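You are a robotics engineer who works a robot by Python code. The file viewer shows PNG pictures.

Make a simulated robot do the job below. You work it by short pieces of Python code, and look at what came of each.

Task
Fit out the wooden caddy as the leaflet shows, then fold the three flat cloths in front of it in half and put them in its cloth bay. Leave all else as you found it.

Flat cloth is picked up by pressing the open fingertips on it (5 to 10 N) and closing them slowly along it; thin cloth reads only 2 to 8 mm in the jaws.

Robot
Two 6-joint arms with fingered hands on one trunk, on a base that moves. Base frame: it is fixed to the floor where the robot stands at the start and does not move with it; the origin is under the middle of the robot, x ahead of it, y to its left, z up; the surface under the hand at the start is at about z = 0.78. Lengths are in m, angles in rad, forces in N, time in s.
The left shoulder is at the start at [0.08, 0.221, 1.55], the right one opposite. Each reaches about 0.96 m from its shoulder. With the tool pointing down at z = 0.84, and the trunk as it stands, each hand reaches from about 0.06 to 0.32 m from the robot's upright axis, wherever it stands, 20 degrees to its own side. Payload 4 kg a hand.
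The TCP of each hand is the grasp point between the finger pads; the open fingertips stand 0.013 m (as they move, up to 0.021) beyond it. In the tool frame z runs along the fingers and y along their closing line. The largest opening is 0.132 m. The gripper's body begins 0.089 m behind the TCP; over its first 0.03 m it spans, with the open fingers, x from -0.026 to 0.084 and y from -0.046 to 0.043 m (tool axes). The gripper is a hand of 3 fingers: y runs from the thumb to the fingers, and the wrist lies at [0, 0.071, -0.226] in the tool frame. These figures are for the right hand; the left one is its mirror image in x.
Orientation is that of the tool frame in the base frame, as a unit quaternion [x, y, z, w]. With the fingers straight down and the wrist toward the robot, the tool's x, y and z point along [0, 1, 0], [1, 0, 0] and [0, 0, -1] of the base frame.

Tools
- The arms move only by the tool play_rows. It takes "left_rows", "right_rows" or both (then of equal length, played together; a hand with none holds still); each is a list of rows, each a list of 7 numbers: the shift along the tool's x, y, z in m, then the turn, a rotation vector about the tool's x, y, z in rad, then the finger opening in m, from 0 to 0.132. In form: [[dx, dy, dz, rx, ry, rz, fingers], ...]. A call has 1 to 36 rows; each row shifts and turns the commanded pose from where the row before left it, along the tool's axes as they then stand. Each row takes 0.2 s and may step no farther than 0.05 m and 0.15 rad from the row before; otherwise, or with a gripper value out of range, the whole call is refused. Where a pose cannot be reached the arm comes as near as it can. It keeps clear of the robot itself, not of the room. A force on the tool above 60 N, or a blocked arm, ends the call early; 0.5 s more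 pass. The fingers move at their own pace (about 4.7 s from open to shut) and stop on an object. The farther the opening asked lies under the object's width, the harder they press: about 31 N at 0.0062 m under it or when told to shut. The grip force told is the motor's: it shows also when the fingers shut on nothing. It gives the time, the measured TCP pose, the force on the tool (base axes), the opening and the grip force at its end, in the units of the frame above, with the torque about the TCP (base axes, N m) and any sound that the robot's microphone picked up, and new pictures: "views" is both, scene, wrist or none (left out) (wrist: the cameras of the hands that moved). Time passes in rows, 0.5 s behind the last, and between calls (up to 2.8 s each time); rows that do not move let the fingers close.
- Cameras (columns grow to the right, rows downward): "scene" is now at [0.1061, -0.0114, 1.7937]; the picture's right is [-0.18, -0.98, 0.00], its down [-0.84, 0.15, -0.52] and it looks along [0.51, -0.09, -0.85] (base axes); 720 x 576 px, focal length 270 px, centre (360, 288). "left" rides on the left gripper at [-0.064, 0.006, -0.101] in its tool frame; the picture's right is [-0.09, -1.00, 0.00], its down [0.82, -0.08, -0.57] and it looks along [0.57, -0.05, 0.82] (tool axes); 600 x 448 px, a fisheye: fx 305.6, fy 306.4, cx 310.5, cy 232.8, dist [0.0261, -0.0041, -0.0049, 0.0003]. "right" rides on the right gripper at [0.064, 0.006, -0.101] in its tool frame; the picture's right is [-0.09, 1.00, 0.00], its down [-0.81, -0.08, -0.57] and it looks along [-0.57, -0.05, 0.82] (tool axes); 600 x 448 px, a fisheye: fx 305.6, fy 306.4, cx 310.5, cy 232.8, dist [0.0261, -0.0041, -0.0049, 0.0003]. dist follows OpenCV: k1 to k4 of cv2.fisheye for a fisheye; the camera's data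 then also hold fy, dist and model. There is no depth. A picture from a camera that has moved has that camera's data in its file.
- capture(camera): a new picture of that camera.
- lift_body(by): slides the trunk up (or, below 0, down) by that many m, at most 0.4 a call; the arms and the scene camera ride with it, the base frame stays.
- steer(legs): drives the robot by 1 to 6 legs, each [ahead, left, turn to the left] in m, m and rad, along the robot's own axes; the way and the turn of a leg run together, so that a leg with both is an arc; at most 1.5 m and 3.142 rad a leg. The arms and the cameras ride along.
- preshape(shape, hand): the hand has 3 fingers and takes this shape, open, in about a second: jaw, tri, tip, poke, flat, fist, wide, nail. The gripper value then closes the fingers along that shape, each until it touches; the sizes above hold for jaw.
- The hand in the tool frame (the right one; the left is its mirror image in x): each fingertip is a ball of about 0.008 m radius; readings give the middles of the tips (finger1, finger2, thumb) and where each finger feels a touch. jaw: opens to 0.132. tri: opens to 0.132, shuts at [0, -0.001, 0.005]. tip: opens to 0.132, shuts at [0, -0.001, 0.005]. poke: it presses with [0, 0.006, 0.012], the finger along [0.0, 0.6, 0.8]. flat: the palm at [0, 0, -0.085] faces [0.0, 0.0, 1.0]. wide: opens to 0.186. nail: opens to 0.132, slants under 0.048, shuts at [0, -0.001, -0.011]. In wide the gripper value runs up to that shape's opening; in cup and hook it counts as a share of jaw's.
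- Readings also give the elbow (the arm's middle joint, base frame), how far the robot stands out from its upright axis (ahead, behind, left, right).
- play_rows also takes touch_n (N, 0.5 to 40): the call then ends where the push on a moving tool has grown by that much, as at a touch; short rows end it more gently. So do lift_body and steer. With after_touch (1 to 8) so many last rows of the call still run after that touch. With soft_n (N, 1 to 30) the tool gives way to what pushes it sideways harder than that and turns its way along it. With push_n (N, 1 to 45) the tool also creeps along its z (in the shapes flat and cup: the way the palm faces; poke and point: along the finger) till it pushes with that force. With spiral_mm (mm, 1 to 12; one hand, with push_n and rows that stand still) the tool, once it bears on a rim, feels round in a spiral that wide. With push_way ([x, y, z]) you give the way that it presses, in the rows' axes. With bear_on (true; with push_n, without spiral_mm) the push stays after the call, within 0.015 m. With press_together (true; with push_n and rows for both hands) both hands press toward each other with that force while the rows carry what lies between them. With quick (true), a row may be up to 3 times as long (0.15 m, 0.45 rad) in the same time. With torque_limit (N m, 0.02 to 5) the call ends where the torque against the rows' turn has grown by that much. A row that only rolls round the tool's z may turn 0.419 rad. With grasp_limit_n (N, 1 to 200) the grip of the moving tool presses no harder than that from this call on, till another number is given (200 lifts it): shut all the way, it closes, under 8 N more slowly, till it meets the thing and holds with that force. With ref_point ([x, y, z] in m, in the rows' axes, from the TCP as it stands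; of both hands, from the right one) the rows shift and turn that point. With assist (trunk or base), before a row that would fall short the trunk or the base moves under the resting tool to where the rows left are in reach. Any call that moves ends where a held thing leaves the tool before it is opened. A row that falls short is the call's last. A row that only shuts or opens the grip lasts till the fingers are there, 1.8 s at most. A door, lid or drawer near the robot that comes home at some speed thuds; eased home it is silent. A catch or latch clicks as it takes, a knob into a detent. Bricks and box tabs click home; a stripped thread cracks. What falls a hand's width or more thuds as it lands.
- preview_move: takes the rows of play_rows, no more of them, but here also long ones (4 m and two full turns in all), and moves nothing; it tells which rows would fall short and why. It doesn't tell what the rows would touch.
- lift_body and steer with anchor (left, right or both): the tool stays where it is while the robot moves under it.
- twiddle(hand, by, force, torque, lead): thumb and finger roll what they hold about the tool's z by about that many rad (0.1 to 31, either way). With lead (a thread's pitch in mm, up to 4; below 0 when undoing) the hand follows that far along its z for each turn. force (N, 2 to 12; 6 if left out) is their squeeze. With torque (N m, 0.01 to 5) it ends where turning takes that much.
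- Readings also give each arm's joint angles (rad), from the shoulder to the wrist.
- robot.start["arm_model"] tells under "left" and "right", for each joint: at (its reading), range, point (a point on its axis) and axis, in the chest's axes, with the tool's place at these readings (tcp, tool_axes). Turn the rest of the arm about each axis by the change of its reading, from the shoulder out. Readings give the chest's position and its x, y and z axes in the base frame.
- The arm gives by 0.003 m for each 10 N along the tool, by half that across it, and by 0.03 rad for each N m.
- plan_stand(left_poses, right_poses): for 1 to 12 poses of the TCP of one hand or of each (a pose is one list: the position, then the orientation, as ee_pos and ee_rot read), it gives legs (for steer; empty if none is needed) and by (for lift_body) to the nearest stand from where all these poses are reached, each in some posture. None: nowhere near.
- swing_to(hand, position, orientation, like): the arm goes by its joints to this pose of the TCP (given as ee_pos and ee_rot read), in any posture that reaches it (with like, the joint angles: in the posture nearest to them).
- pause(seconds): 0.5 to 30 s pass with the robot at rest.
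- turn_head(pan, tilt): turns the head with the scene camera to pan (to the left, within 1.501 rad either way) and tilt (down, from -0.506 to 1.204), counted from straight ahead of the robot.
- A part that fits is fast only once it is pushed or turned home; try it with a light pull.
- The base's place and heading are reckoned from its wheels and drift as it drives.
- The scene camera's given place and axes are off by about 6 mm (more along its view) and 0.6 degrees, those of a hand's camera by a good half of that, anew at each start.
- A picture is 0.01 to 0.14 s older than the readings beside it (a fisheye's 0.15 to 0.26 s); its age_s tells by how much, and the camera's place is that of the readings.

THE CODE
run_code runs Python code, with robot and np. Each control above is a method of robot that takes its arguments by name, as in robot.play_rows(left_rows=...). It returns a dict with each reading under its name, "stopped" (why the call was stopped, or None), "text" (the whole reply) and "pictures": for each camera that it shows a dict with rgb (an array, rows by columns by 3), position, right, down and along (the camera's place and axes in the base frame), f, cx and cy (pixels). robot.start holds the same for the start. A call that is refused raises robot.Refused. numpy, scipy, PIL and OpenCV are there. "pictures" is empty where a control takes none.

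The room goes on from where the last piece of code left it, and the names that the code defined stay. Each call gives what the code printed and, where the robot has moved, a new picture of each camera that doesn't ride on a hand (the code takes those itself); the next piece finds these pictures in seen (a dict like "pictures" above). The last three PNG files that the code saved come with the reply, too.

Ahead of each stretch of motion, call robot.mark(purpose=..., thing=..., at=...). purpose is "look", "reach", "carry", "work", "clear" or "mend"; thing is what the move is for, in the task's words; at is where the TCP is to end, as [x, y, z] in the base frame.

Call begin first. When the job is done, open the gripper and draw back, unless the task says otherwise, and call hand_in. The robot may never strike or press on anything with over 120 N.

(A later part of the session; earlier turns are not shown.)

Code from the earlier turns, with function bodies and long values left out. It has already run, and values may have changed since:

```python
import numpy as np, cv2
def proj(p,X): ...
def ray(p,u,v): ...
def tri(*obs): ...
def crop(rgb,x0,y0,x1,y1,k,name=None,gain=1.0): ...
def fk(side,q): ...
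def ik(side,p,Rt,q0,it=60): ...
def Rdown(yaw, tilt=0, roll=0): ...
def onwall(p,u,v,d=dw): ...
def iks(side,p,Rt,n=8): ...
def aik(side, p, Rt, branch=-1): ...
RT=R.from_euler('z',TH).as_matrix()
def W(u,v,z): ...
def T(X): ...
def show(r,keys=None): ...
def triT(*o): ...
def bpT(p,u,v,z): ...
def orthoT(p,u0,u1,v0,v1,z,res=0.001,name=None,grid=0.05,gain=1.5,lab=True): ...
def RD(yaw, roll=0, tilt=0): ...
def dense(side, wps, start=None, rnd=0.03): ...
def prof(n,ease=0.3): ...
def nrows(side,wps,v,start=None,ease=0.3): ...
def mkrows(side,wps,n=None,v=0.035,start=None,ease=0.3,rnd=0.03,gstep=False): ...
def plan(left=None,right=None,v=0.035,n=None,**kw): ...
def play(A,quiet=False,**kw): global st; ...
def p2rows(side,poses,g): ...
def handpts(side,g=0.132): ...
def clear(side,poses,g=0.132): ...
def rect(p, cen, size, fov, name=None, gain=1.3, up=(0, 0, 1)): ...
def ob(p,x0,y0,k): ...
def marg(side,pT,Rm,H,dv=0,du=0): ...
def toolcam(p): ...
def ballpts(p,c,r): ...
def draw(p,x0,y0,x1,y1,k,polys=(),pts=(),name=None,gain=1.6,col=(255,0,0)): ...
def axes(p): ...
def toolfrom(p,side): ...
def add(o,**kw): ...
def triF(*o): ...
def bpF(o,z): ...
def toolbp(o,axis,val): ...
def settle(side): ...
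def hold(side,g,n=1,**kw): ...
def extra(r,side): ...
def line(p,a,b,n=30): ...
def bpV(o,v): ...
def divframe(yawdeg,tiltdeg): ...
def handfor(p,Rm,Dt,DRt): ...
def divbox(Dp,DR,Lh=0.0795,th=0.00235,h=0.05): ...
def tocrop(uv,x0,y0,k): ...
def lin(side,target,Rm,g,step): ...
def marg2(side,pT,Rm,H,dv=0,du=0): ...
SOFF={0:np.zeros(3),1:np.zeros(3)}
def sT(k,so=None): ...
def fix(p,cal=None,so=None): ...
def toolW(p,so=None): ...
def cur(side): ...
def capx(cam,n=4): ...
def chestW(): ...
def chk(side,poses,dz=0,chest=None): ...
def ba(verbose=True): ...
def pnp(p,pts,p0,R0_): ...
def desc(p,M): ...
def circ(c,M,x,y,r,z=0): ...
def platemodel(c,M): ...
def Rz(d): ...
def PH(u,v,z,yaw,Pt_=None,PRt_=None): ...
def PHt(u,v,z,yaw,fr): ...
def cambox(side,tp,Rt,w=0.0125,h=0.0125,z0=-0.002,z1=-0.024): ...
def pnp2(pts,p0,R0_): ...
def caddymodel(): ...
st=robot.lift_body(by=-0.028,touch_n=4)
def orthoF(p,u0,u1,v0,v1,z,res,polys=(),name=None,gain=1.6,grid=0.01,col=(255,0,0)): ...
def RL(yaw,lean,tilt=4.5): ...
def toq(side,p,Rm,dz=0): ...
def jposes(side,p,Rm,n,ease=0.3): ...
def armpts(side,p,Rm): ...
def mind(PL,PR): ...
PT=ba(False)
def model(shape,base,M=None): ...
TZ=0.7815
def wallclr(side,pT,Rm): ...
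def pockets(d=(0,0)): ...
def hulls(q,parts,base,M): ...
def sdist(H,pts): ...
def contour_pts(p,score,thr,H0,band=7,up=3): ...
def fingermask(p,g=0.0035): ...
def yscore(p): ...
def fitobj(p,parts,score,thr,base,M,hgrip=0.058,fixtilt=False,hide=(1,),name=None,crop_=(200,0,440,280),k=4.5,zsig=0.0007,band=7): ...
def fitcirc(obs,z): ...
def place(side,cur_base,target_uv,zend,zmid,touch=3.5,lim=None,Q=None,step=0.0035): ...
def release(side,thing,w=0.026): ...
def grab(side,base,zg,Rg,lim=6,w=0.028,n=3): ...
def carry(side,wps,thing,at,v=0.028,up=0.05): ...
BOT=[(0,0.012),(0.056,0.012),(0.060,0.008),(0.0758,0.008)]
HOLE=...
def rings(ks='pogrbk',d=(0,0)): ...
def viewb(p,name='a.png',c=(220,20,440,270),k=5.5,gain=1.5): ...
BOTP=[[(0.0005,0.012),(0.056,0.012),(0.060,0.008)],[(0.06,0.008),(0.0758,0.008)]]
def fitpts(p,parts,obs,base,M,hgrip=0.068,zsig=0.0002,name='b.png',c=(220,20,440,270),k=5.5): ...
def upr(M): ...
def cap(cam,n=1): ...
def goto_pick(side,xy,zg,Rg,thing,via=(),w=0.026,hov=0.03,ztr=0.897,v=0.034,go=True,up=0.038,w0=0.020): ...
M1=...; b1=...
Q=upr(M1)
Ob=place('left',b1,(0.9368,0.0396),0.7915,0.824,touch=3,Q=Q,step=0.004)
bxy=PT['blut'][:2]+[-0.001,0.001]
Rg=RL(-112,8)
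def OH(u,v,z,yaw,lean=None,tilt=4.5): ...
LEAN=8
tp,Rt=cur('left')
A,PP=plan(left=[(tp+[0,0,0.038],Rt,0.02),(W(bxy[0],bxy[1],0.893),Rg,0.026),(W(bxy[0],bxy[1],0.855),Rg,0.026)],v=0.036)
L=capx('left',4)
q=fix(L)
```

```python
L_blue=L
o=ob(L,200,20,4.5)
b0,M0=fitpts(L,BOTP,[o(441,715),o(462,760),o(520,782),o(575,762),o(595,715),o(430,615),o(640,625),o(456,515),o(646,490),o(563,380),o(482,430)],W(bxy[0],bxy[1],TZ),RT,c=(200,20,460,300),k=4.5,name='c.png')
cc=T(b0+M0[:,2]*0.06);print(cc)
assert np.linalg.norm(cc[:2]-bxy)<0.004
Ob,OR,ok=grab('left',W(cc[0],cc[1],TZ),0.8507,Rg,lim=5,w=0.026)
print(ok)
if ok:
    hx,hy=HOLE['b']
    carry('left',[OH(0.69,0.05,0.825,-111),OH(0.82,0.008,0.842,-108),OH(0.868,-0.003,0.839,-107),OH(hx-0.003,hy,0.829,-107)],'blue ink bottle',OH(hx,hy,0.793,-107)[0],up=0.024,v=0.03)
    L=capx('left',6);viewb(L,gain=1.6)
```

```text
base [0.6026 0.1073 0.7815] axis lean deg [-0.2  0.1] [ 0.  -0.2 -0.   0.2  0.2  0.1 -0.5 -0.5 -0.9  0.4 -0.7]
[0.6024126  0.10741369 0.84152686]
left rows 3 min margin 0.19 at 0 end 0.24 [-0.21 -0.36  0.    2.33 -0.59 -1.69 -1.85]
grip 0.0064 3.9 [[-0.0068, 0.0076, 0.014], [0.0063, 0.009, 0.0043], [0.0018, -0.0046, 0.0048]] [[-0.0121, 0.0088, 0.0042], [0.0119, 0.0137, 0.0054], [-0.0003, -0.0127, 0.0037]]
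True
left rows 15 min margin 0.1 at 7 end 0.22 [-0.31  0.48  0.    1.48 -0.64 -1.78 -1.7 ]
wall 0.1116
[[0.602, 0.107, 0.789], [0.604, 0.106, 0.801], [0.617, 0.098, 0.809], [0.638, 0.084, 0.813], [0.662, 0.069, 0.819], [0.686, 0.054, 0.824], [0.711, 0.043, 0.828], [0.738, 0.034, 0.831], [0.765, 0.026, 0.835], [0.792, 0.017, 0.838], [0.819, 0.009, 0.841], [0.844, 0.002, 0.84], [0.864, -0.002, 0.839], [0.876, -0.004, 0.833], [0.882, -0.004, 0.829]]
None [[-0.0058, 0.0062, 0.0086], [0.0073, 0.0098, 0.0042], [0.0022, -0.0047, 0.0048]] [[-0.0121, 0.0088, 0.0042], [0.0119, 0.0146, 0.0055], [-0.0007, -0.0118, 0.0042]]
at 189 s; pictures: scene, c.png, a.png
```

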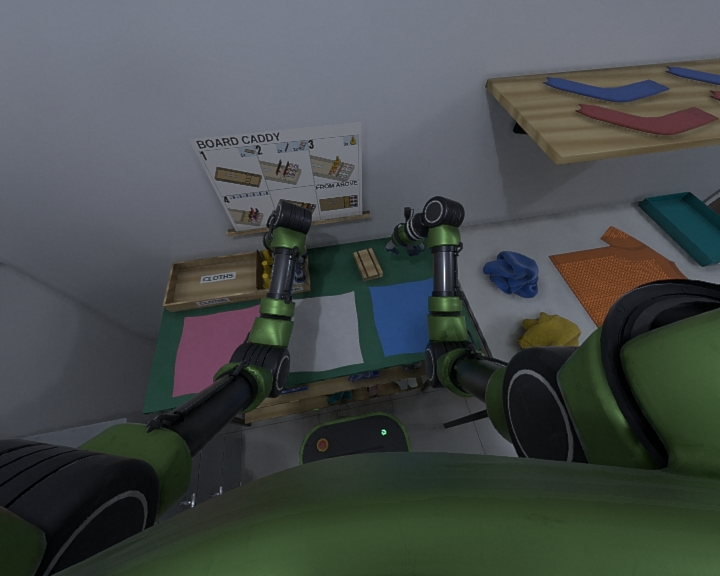

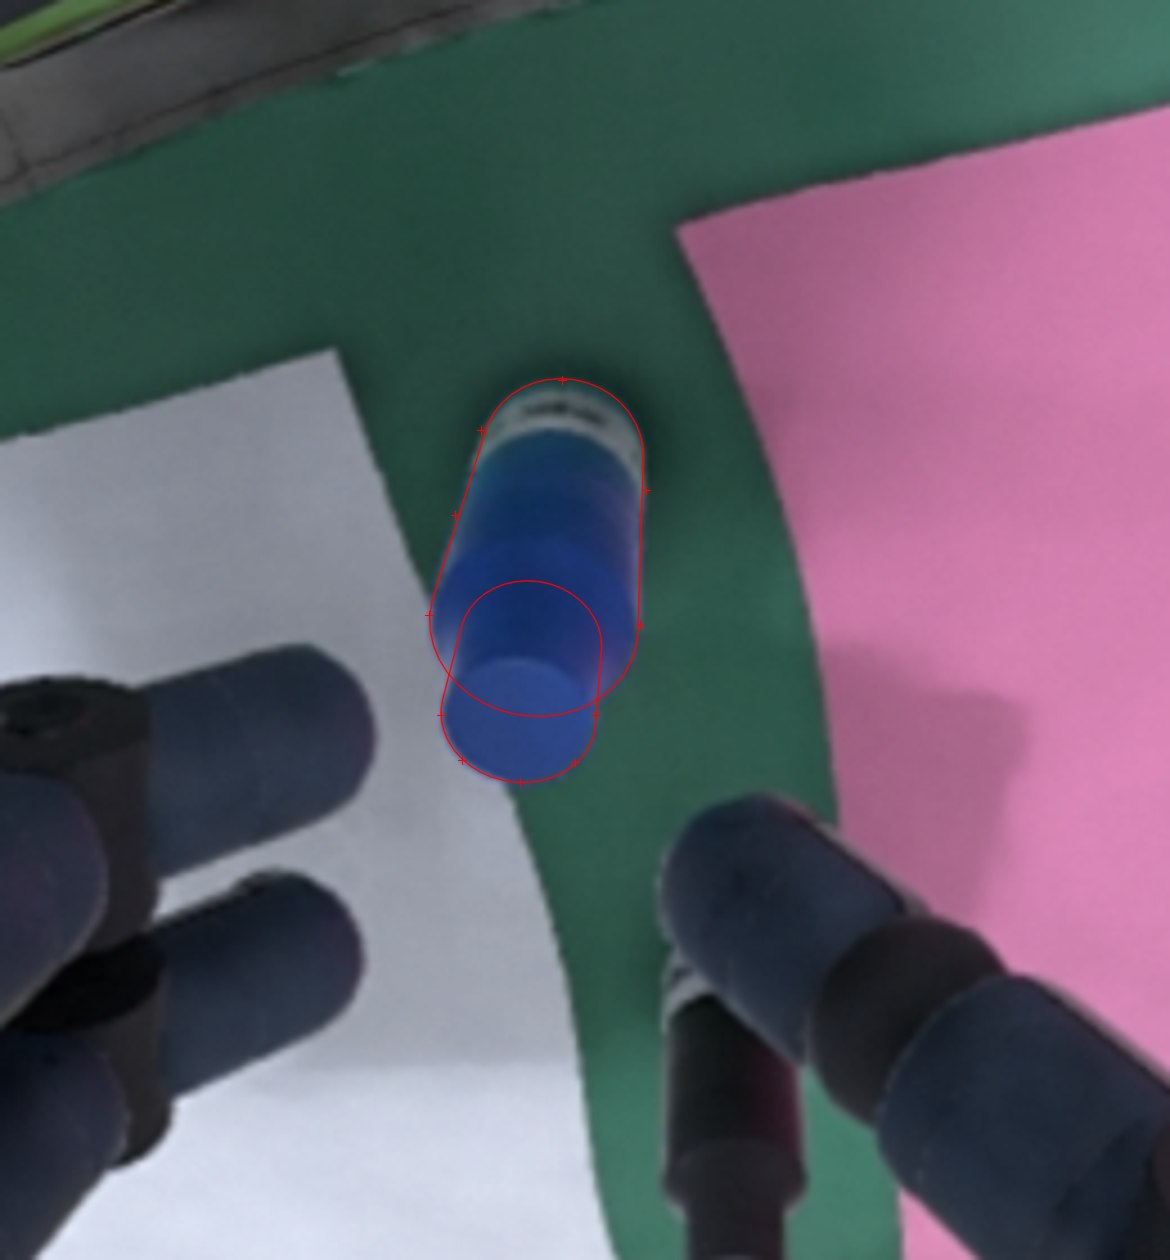

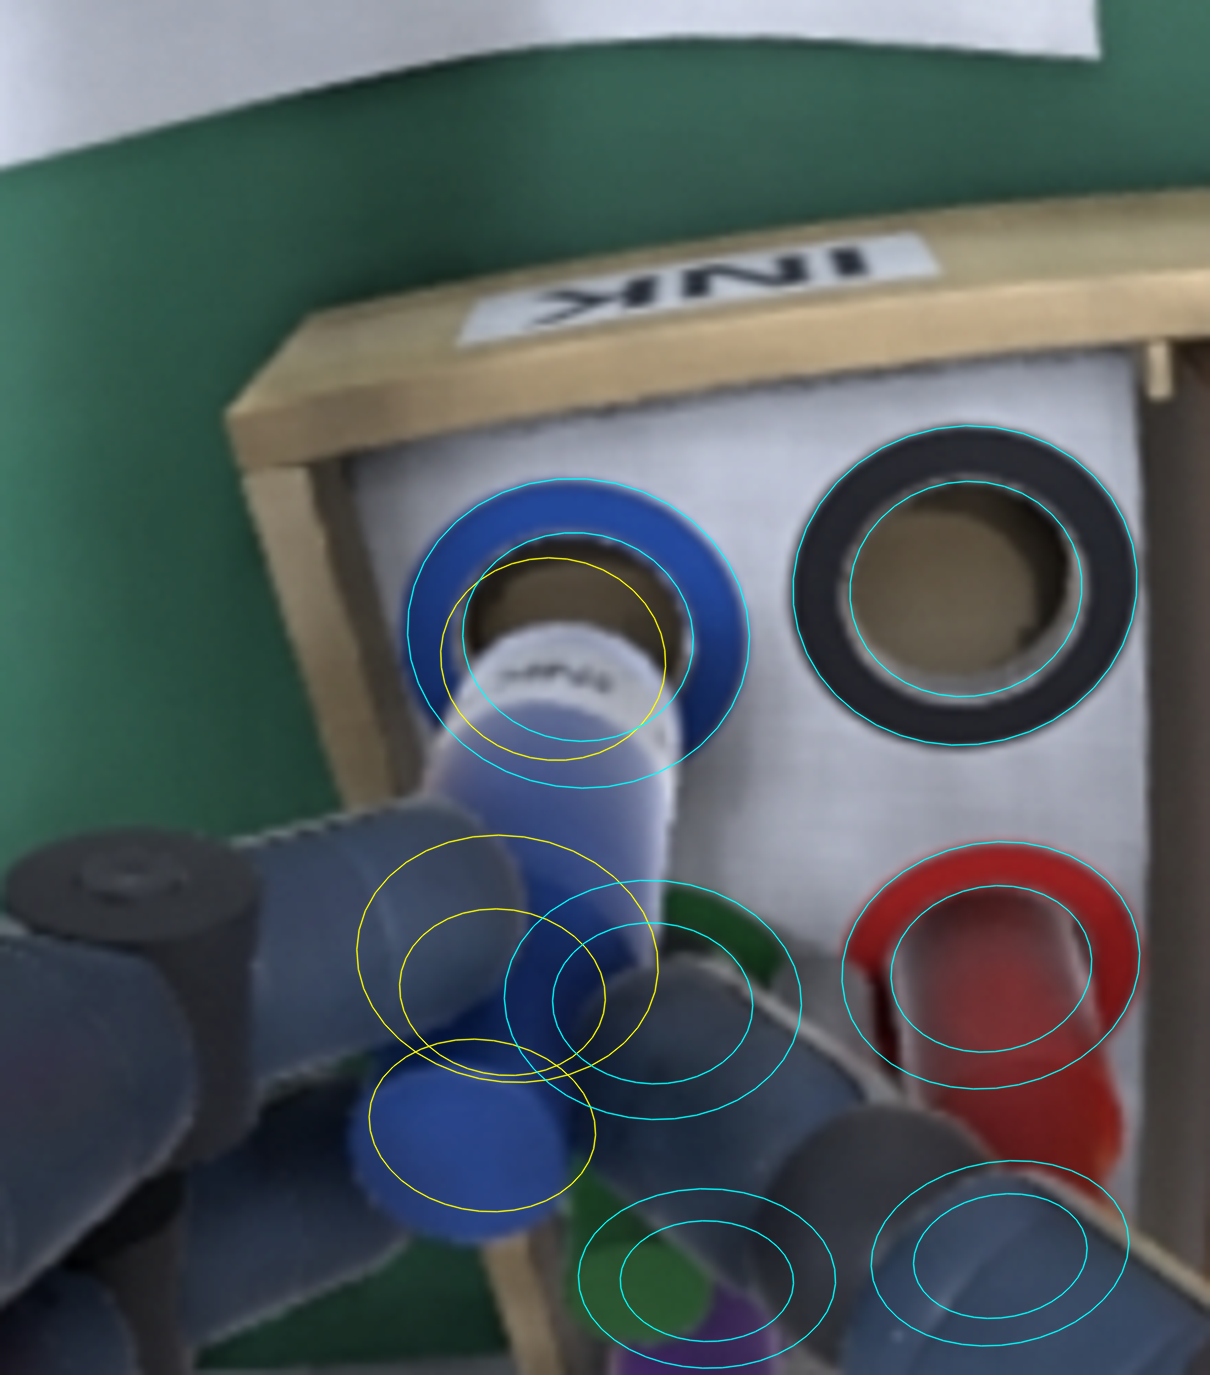

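```python
o=ob(L,220,20,5.5);tp,Rt=toolW(L)
b1,M1=fitpts(L,BOTP,[o(565,621),o(507,635),o(626,636),o(465,682),o(668,682),o(440,735),o(420,788),o(681,745),o(672,830),o(661,930),o(350,1140),o(385,1207),o(472,1243),o(537,1224)],tp+Rt@Ob,Rt@OR)
rc=fitcirc([o(573,477),o(485,498),o(422,560),o(404,635),o(425,708),o(660,498),o(728,562),o(749,640),o(728,715),o(690,760)],0.818);print(rc)
```

```text
base [ 0.8893 -0.0052  0.8291] axis lean deg [-3.6 -1.3] [ 0.3  0.  -0.1 -0.1  0.3 -0.8 -0.7 -0.5 -0.6 -0.7 -0.3  0.2 -0.4  0.1]
(array([ 0.885 , -0.0044]), np.float64(0.0196), array([ 0.    ,  0.0001, -0.    , -0.0001,  0.    ,  0.0001, -0.    ,
       -0.0002, -0.0001,  0.0002]))
at 189 s; pictures: b.png
```

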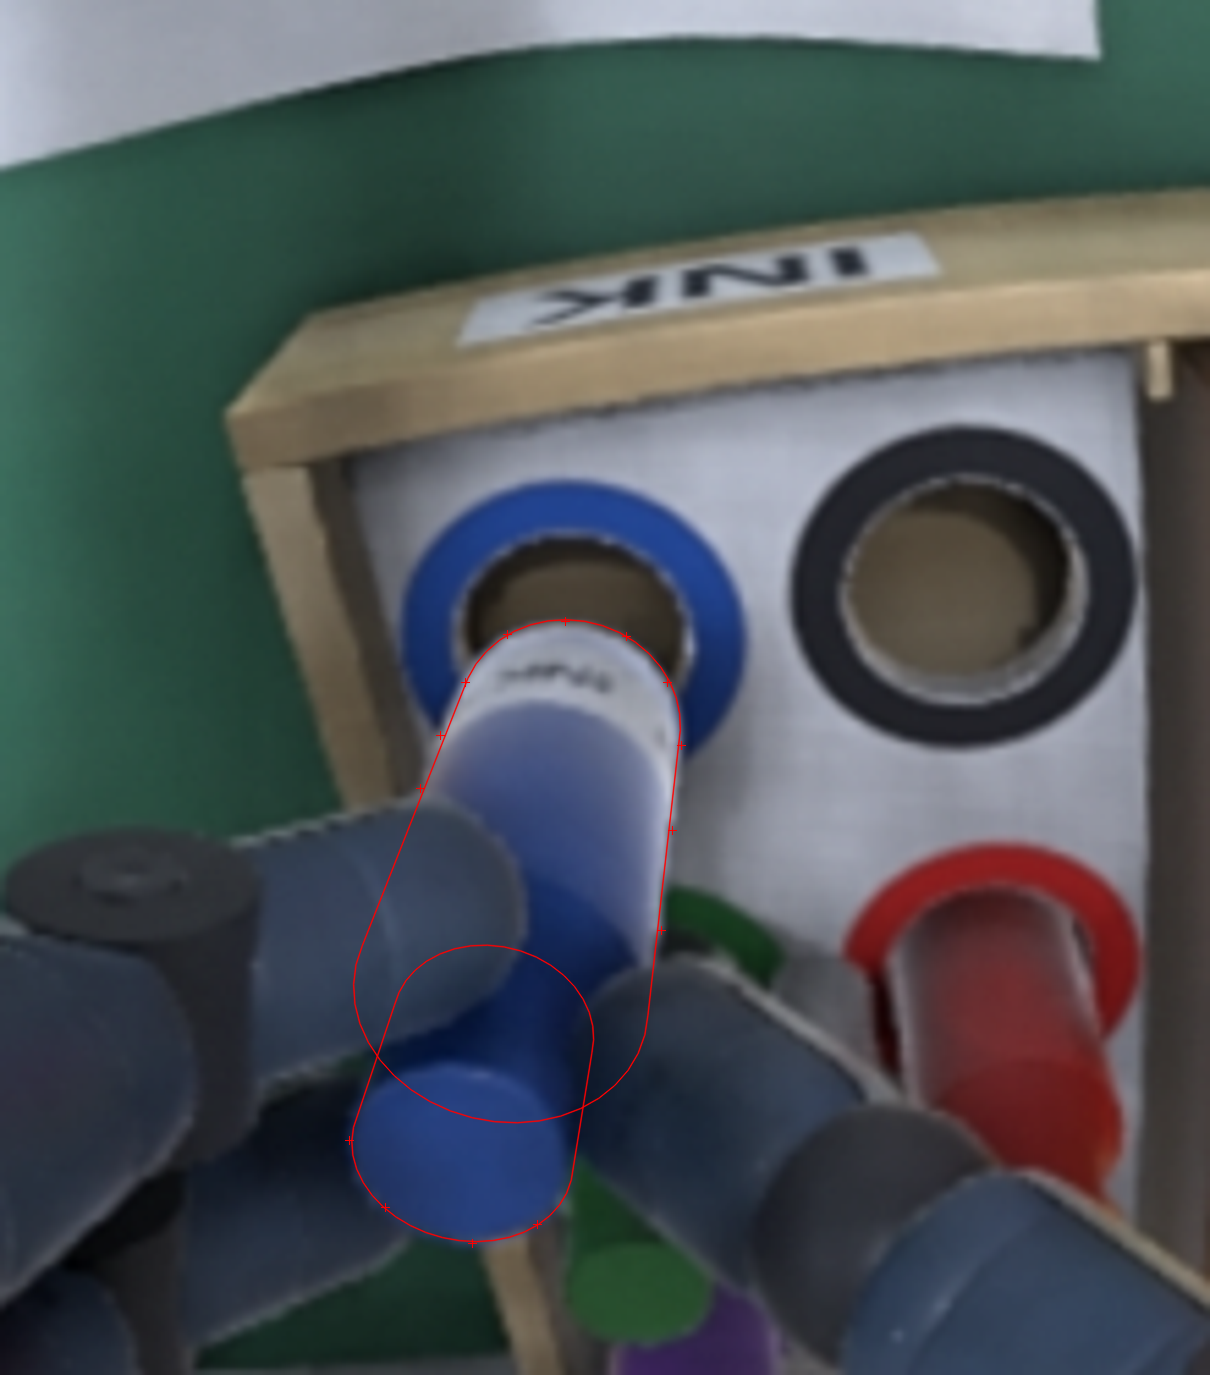

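```python
Q=upr(M1);OR=Rt.T@M1
Ob=place('left',b1,(0.8846,-0.0043),0.7915,0.824,touch=3,Q=Q,step=0.004)
tp,Rt=cur('left');bz=T(tp+Rt@Ob)[2]
L=capx('left',3);viewb(L,name='b.png',gain=1.6)
if bz<0.795:
    release('left','blue ink bottle',w=0.020)
    print(st['stopped'],st['left_grip_width'],st.get('left_touch'))
    kxy=PT['blkt'][:2]+[-0.002,0.001];LEAN=10;Rg=RL(-112,10)
    g=goto_pick('left',kxy,0.8507,Rg,'black ink bottle',via=[],v=0.034,ztr=0.895,up=0.037)
    L=capx('left',4);q=fix(L)
    draw(L,200,20,460,300,4.5,[proj(q,b) for b in model(BOT,W(kxy[0],kxy[1],TZ))],name='a.png',gain=1.7,col=(255,255,0))
```

```text
stopped in row 12 (left hand): the force on the tool changed by as much as was asked; the commanded pose now lies on the row's line, as far along as the tool got [1.0, -0.8, 0.8] [[-0.0063, 0.0057, 0.0116], [0.007, 0.009, 0.0035], [0.0012, -0.0049, 0.0054]] base now [ 0.8854 -0.0043  0.7929]
None 0.0202 None
left rows 10 min margin 0.17 at 3 end 0.28 [-0.12 -0.07  0.    2.16 -0.56 -1.73 -1.96]
wall 0.1091 zmin 0.868 umax 0.865 arms 0.32
[[0.881, 0.0, 0.877], [0.878, 0.001, 0.896], [0.857, 0.015, 0.902], [0.83, 0.032, 0.901], [0.803, 0.05, 0.9], [0.776, 0.068, 0.899], [0.749, 0.086, 0.897], [0.722, 0.104, 0.896], [0.706, 0.115, 0.894], [0.705, 0.115, 0.885]]
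None [0.7041 0.1161 0.8855]
at 196 s; pictures: scene, b.png, a.png
```

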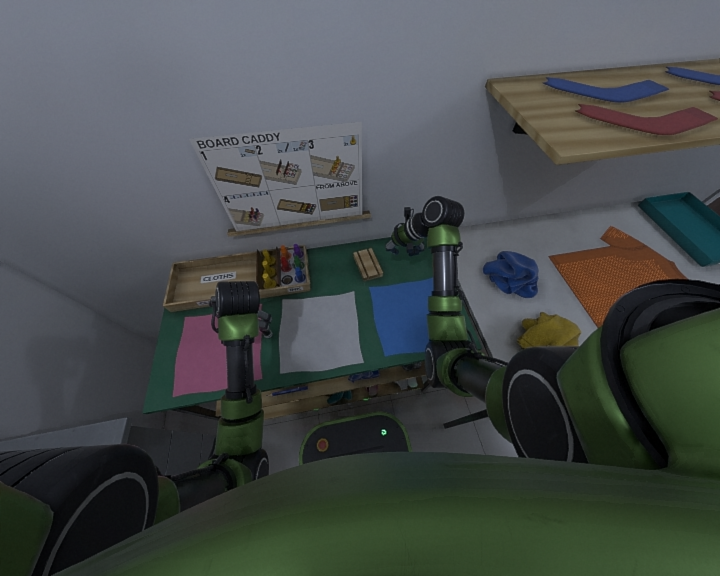

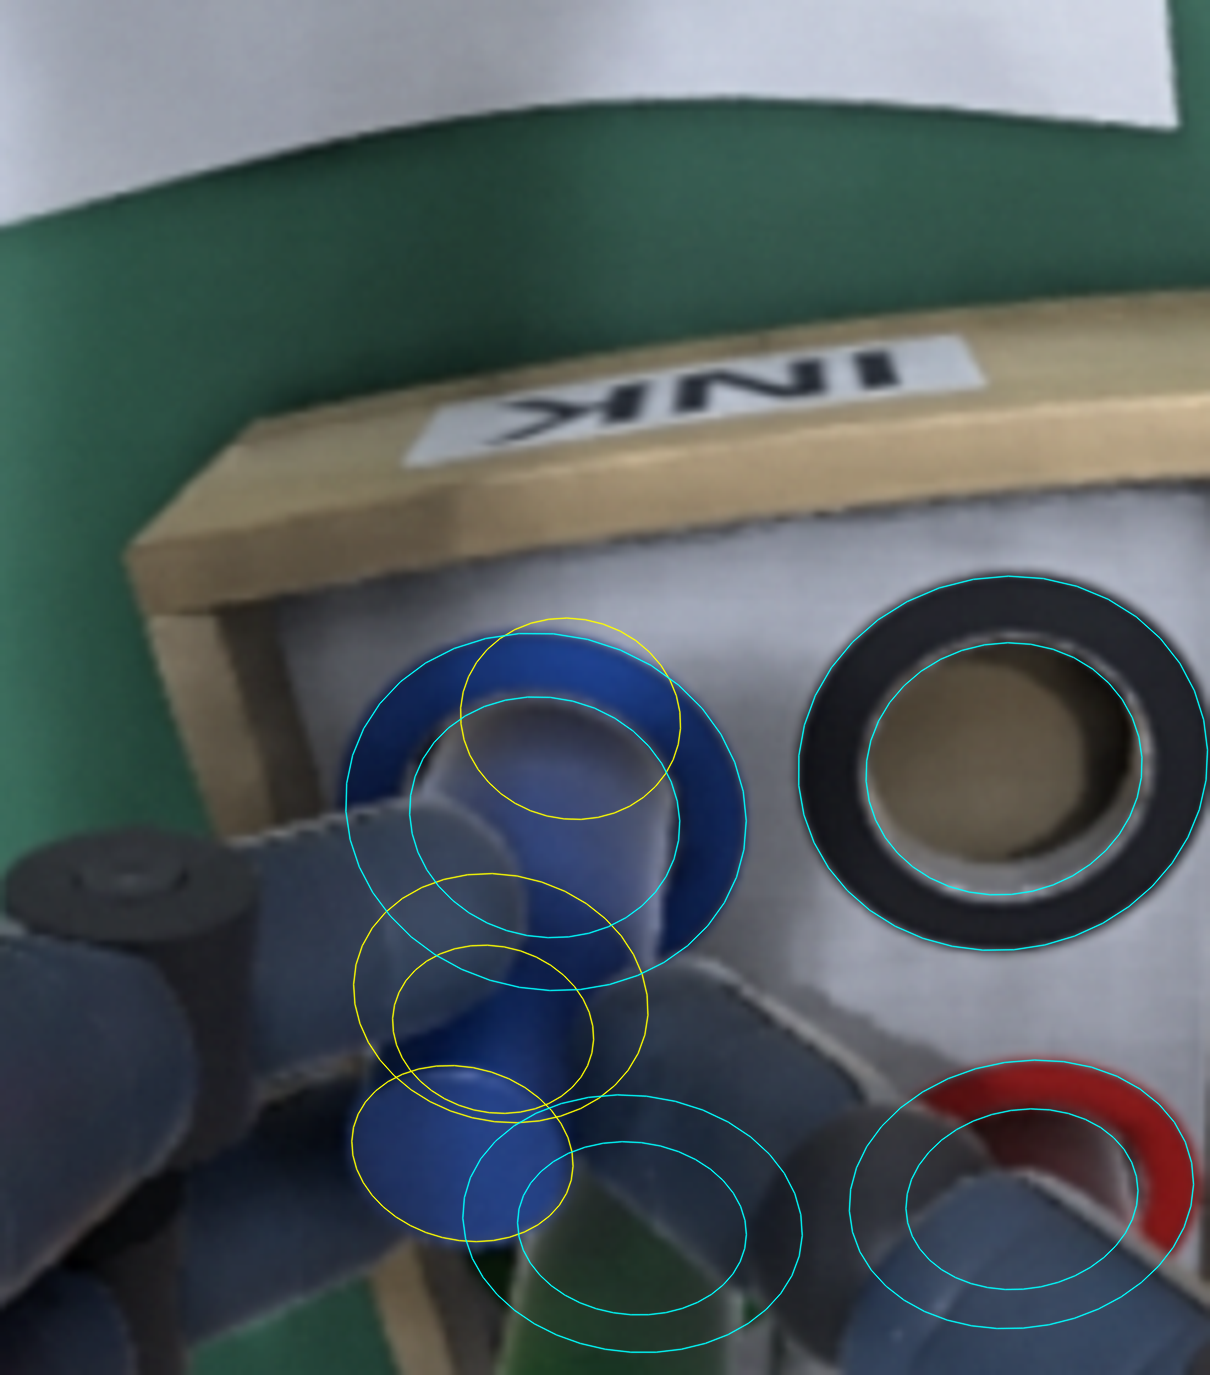

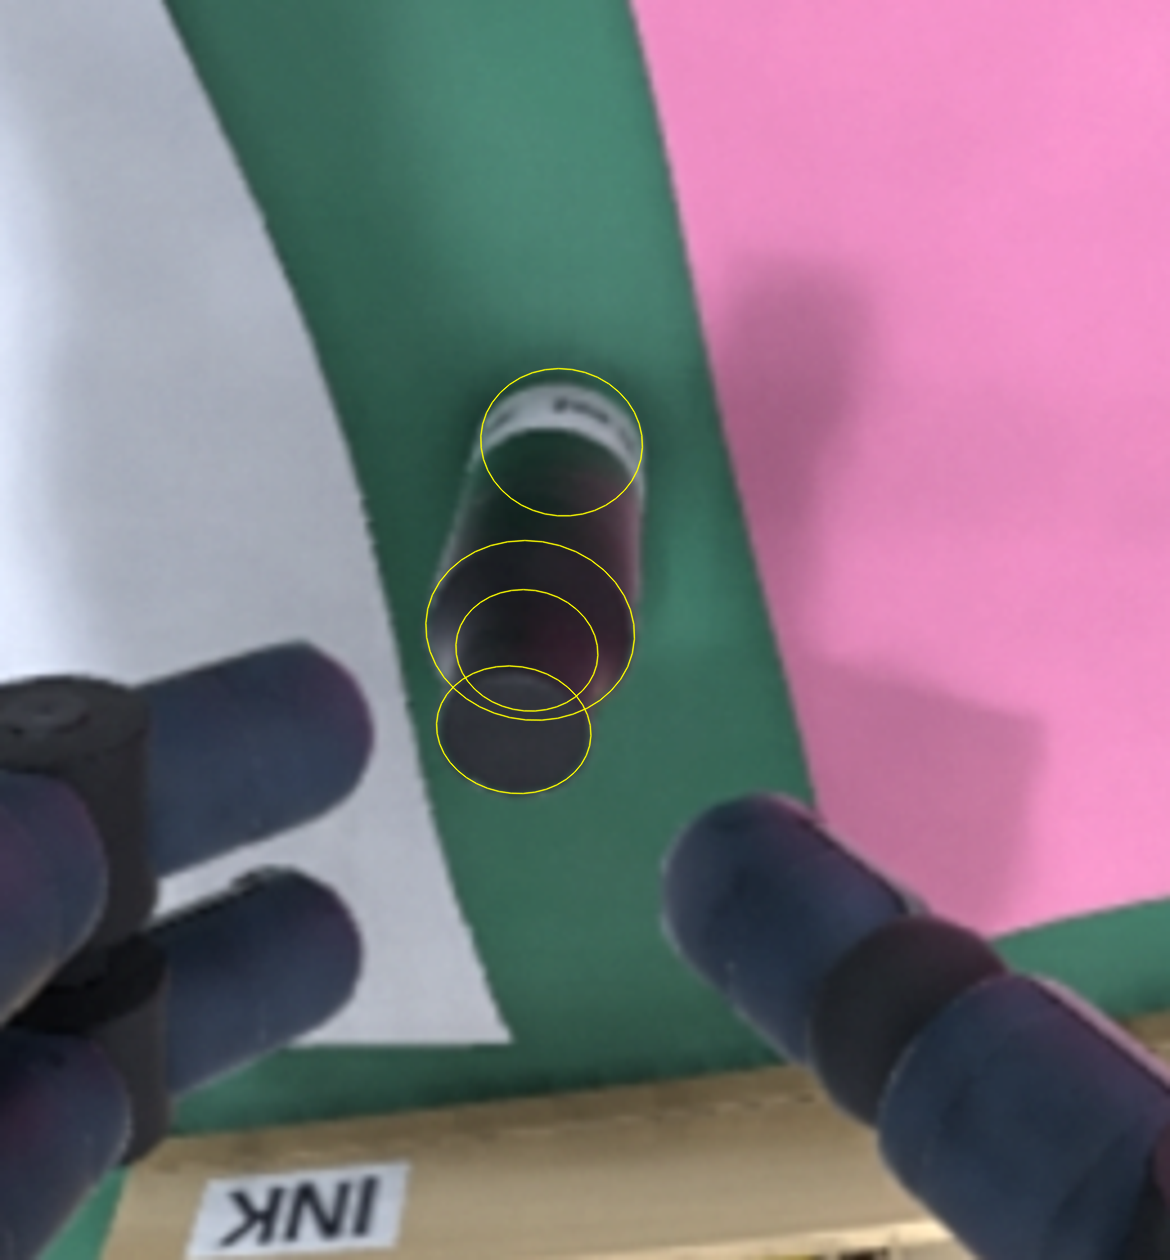

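```python
L_black=L;S_cl=capx('scene',6)
kx=kxy+[0.0003,0.0002]
Ob,OR,ok=grab('left',W(kx[0],kx[1],TZ),0.8507,Rg,lim=5,w=0.026)
print(ok)
if ok:
    hx,hy=HOLE['k']
    carry('left',[OH(0.80,0.052,0.841,-109),OH(0.858,0.040,0.840,-107),OH(hx-0.005,hy,0.829,-107)],'black ink bottle',OH(hx,hy,0.793,-107)[0],up=0.03,v=0.026)
    L=capx('left',6);viewb(L,gain=1.8)
```

```text
left rows 3 min margin 0.3 at 0 end 0.36 [-0.12 -0.1   0.    2.1  -0.56 -1.65 -1.91]
grip 0.0066 4.0 [[-0.0074, 0.0076, 0.014], [0.0086, 0.0079, 0.0043], [0.0016, -0.0056, 0.0049]] [[-0.0116, 0.0087, 0.0049], [0.0122, 0.0133, 0.0048], [0.0004, -0.0132, 0.004]]
True
left rows 12 min margin 0.18 at 6 end 0.27 [-0.23  0.42  0.    1.57 -0.62 -1.74 -1.76]
wall 0.1161
[[0.706, 0.113, 0.789], [0.707, 0.112, 0.802], [0.716, 0.107, 0.814], [0.735, 0.094, 0.821], [0.755, 0.081, 0.827], [0.775, 0.068, 0.833], [0.795, 0.057, 0.838], [0.817, 0.049, 0.841], [0.841, 0.043, 0.84], [0.861, 0.04, 0.838], [0.873, 0.04, 0.832], [0.88, 0.04, 0.829]]
None [[-0.0066, 0.006, 0.0092], [0.0074, 0.0079, 0.005], [0.0019, -0.0057, 0.0047]] [[-0.0123, 0.0074, 0.0047], [0.0122, 0.0133, 0.0048], [0.0004, -0.0132, 0.004]]
at 202 s; pictures: scene, a.png
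```

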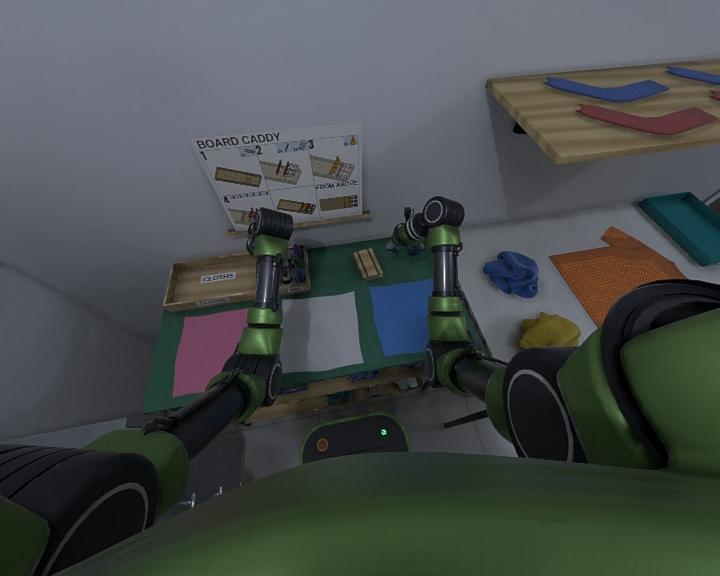

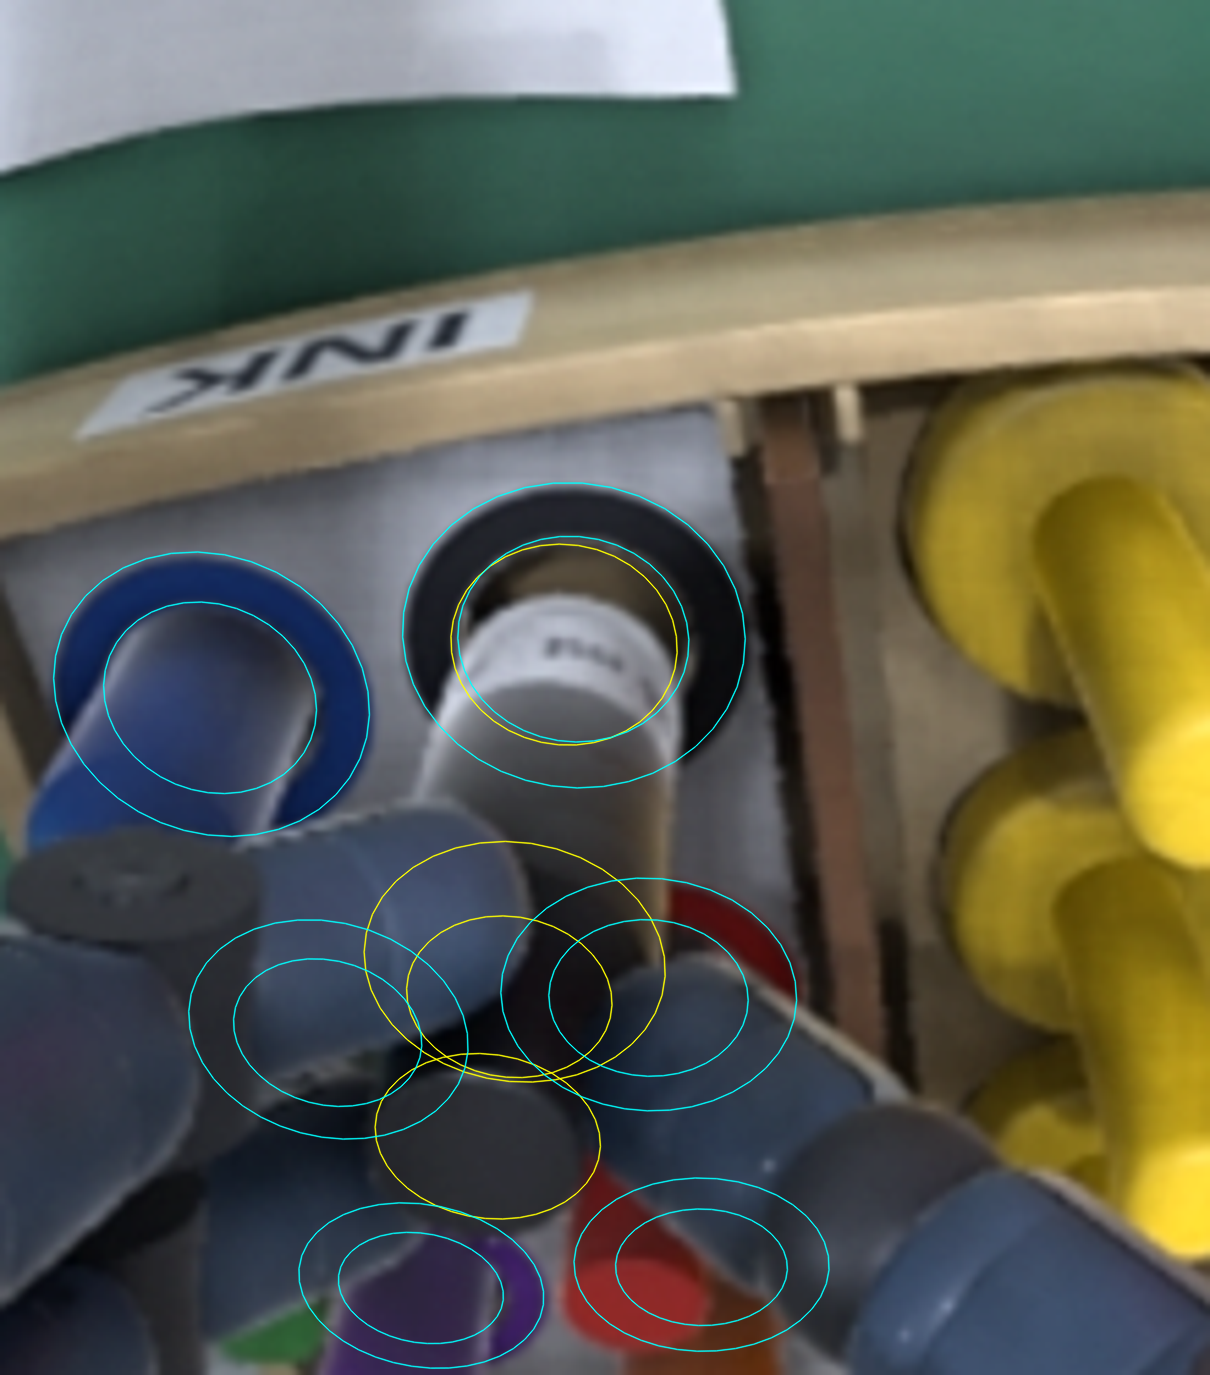

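```python
o=ob(L,220,20,5.5);tp,Rt=toolW(L)
b1,M1=fitpts(L,BOTP,[o(566,594),o(508,608),o(627,610),o(466,655),o(668,655),o(438,720),o(414,790),o(681,720),o(674,810),o(664,930),o(366,1140),o(402,1205),o(490,1236),o(555,1216)],tp+Rt@Ob,Rt@OR)
rc=fitcirc([o(571,485),o(485,505),o(424,566),o(404,640),o(425,712),o(658,505),o(724,568),o(746,645),o(728,718),o(690,762)],0.818);print(rc)
assert np.linalg.norm(T(b1)[:2]-rc[0])<0.004 and np.linalg.norm(rc[0]-HOLE['k'])<0.002
Q=upr(M1);OR=Rt.T@M1
Ob=place('left',b1,(rc[0][0]-0.0005,rc[0][1]),0.7915,0.824,touch=3,Q=Q,step=0.004)
L=capx('left',3);viewb(L,gain=1.8)
```

```text
base [0.8859 0.0396 0.8285] axis lean deg [-3.3 -0.6] [ 0.2  0.1 -0.1  0.3  0.2 -0.7 -0.8 -0.5 -0.4 -0.2  0.1  0.1 -0.2  0. ]
(array([0.8854, 0.0397]), np.float64(0.0195), array([ 0.0002,  0.0001, -0.0002, -0.0001,  0.0001,  0.0002, -0.0002,
       -0.0003, -0.    ,  0.0003]))
stopped in row 12 (left hand): the force on the tool changed by as much as was asked; the commanded pose now lies on the row's line, as far along as the tool got [-0.3, -0.9, 0.4] [[-0.0069, 0.0068, 0.0124], [0.0079, 0.0088, 0.0048], [0.001, -0.0063, 0.0046]] base now [0.8852 0.0389 0.7933]
at 205 s; pictures: scene, b.png, a.png
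```

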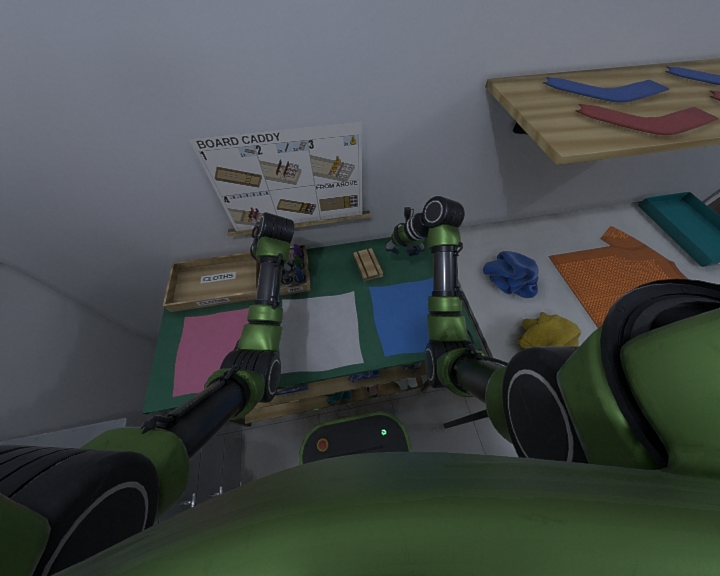

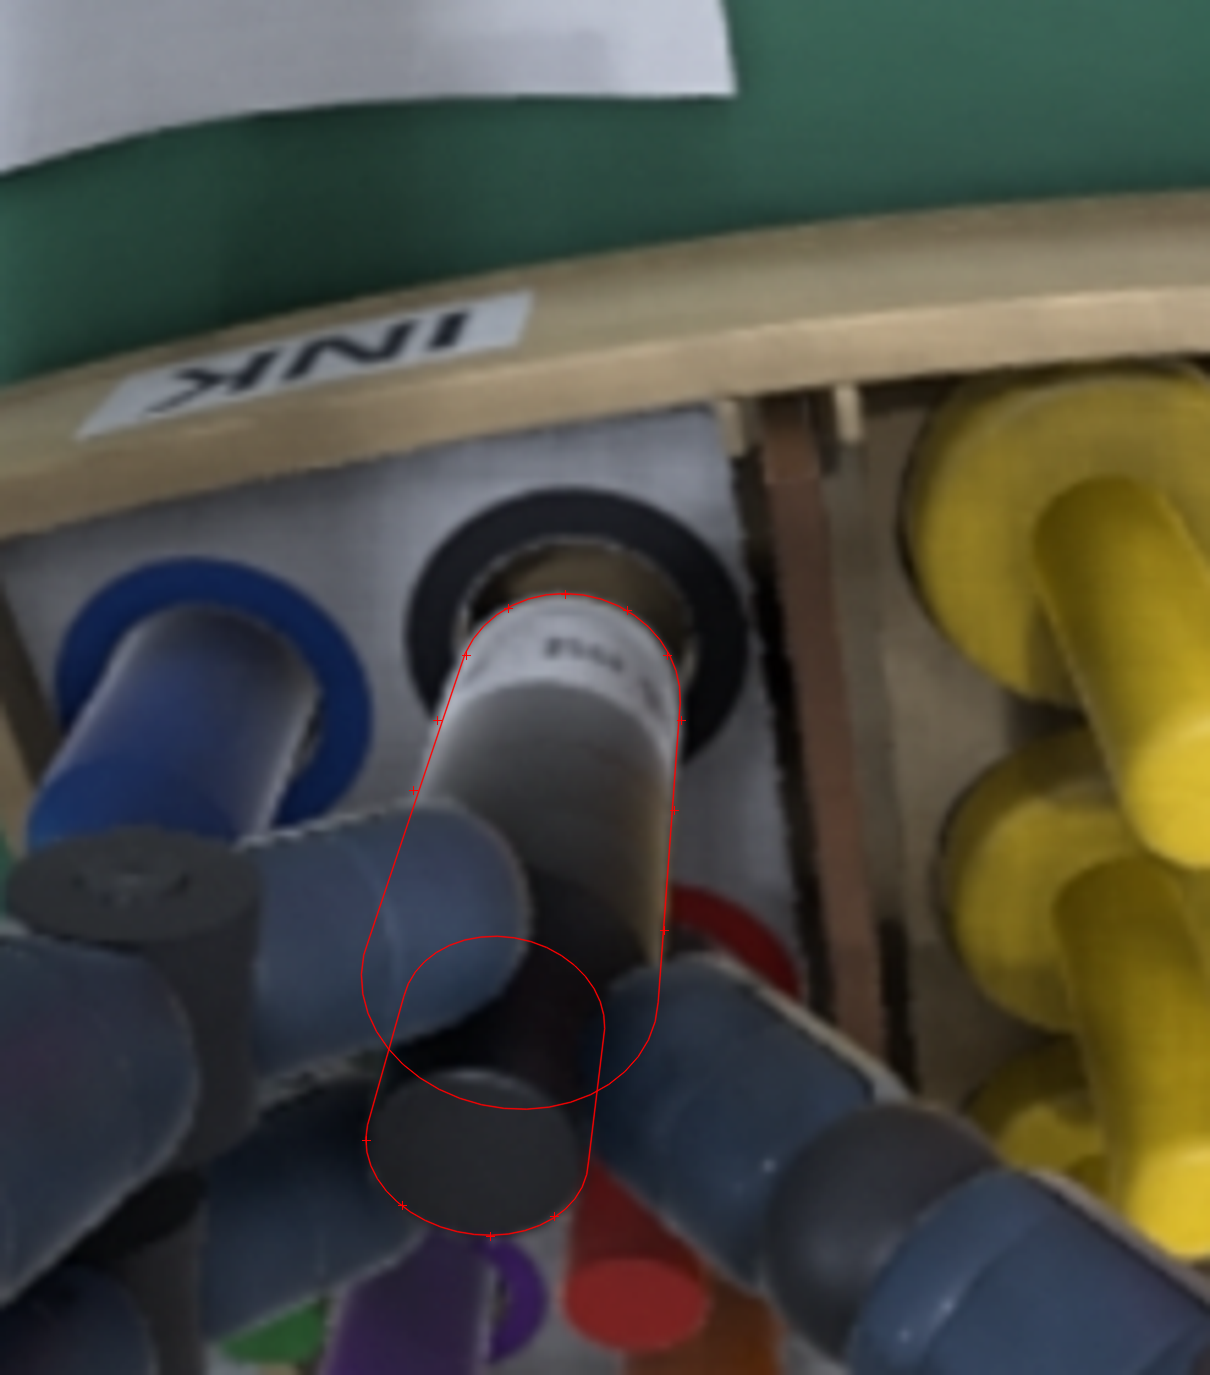

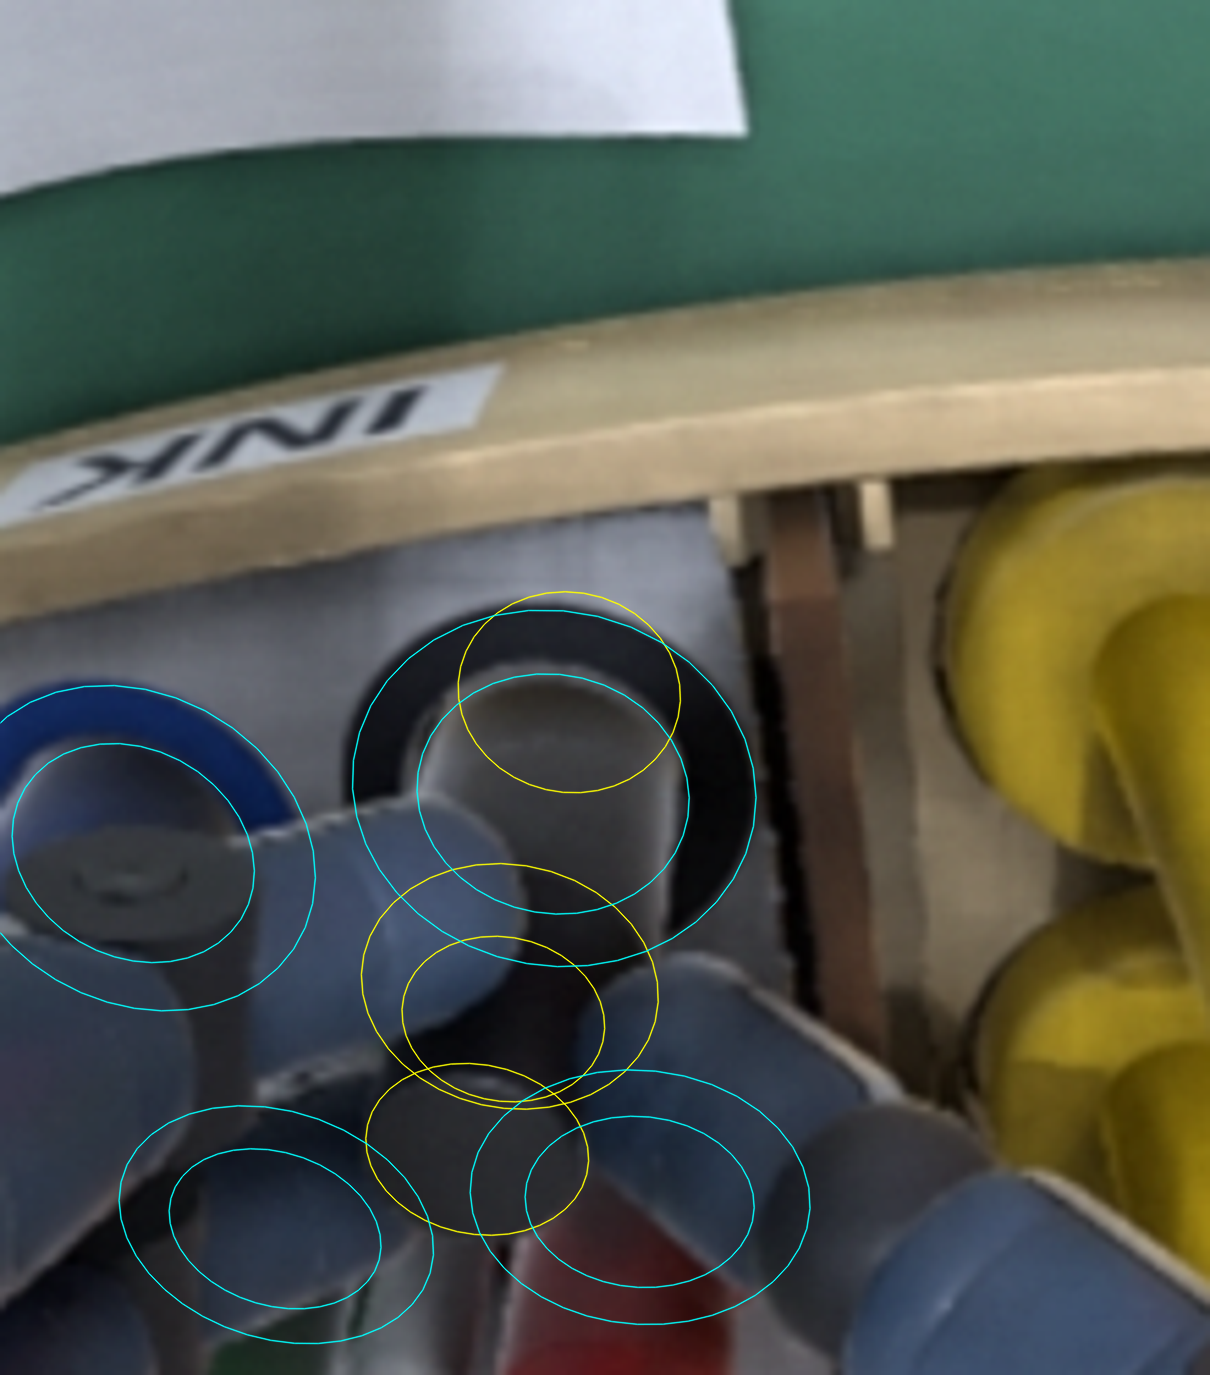

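```python
print(SOFF)
orthoF(S_cl,0.5,1.06,-0.56,0.5,0.784,0.0006,name='a.png',gain=1.5)
```

```text
{0: array([0., 0., 0.]), 1: array([-5.04290245e-05,  1.39743488e-03, -3.92989482e-04])}
at 205 s; pictures: a.png
```

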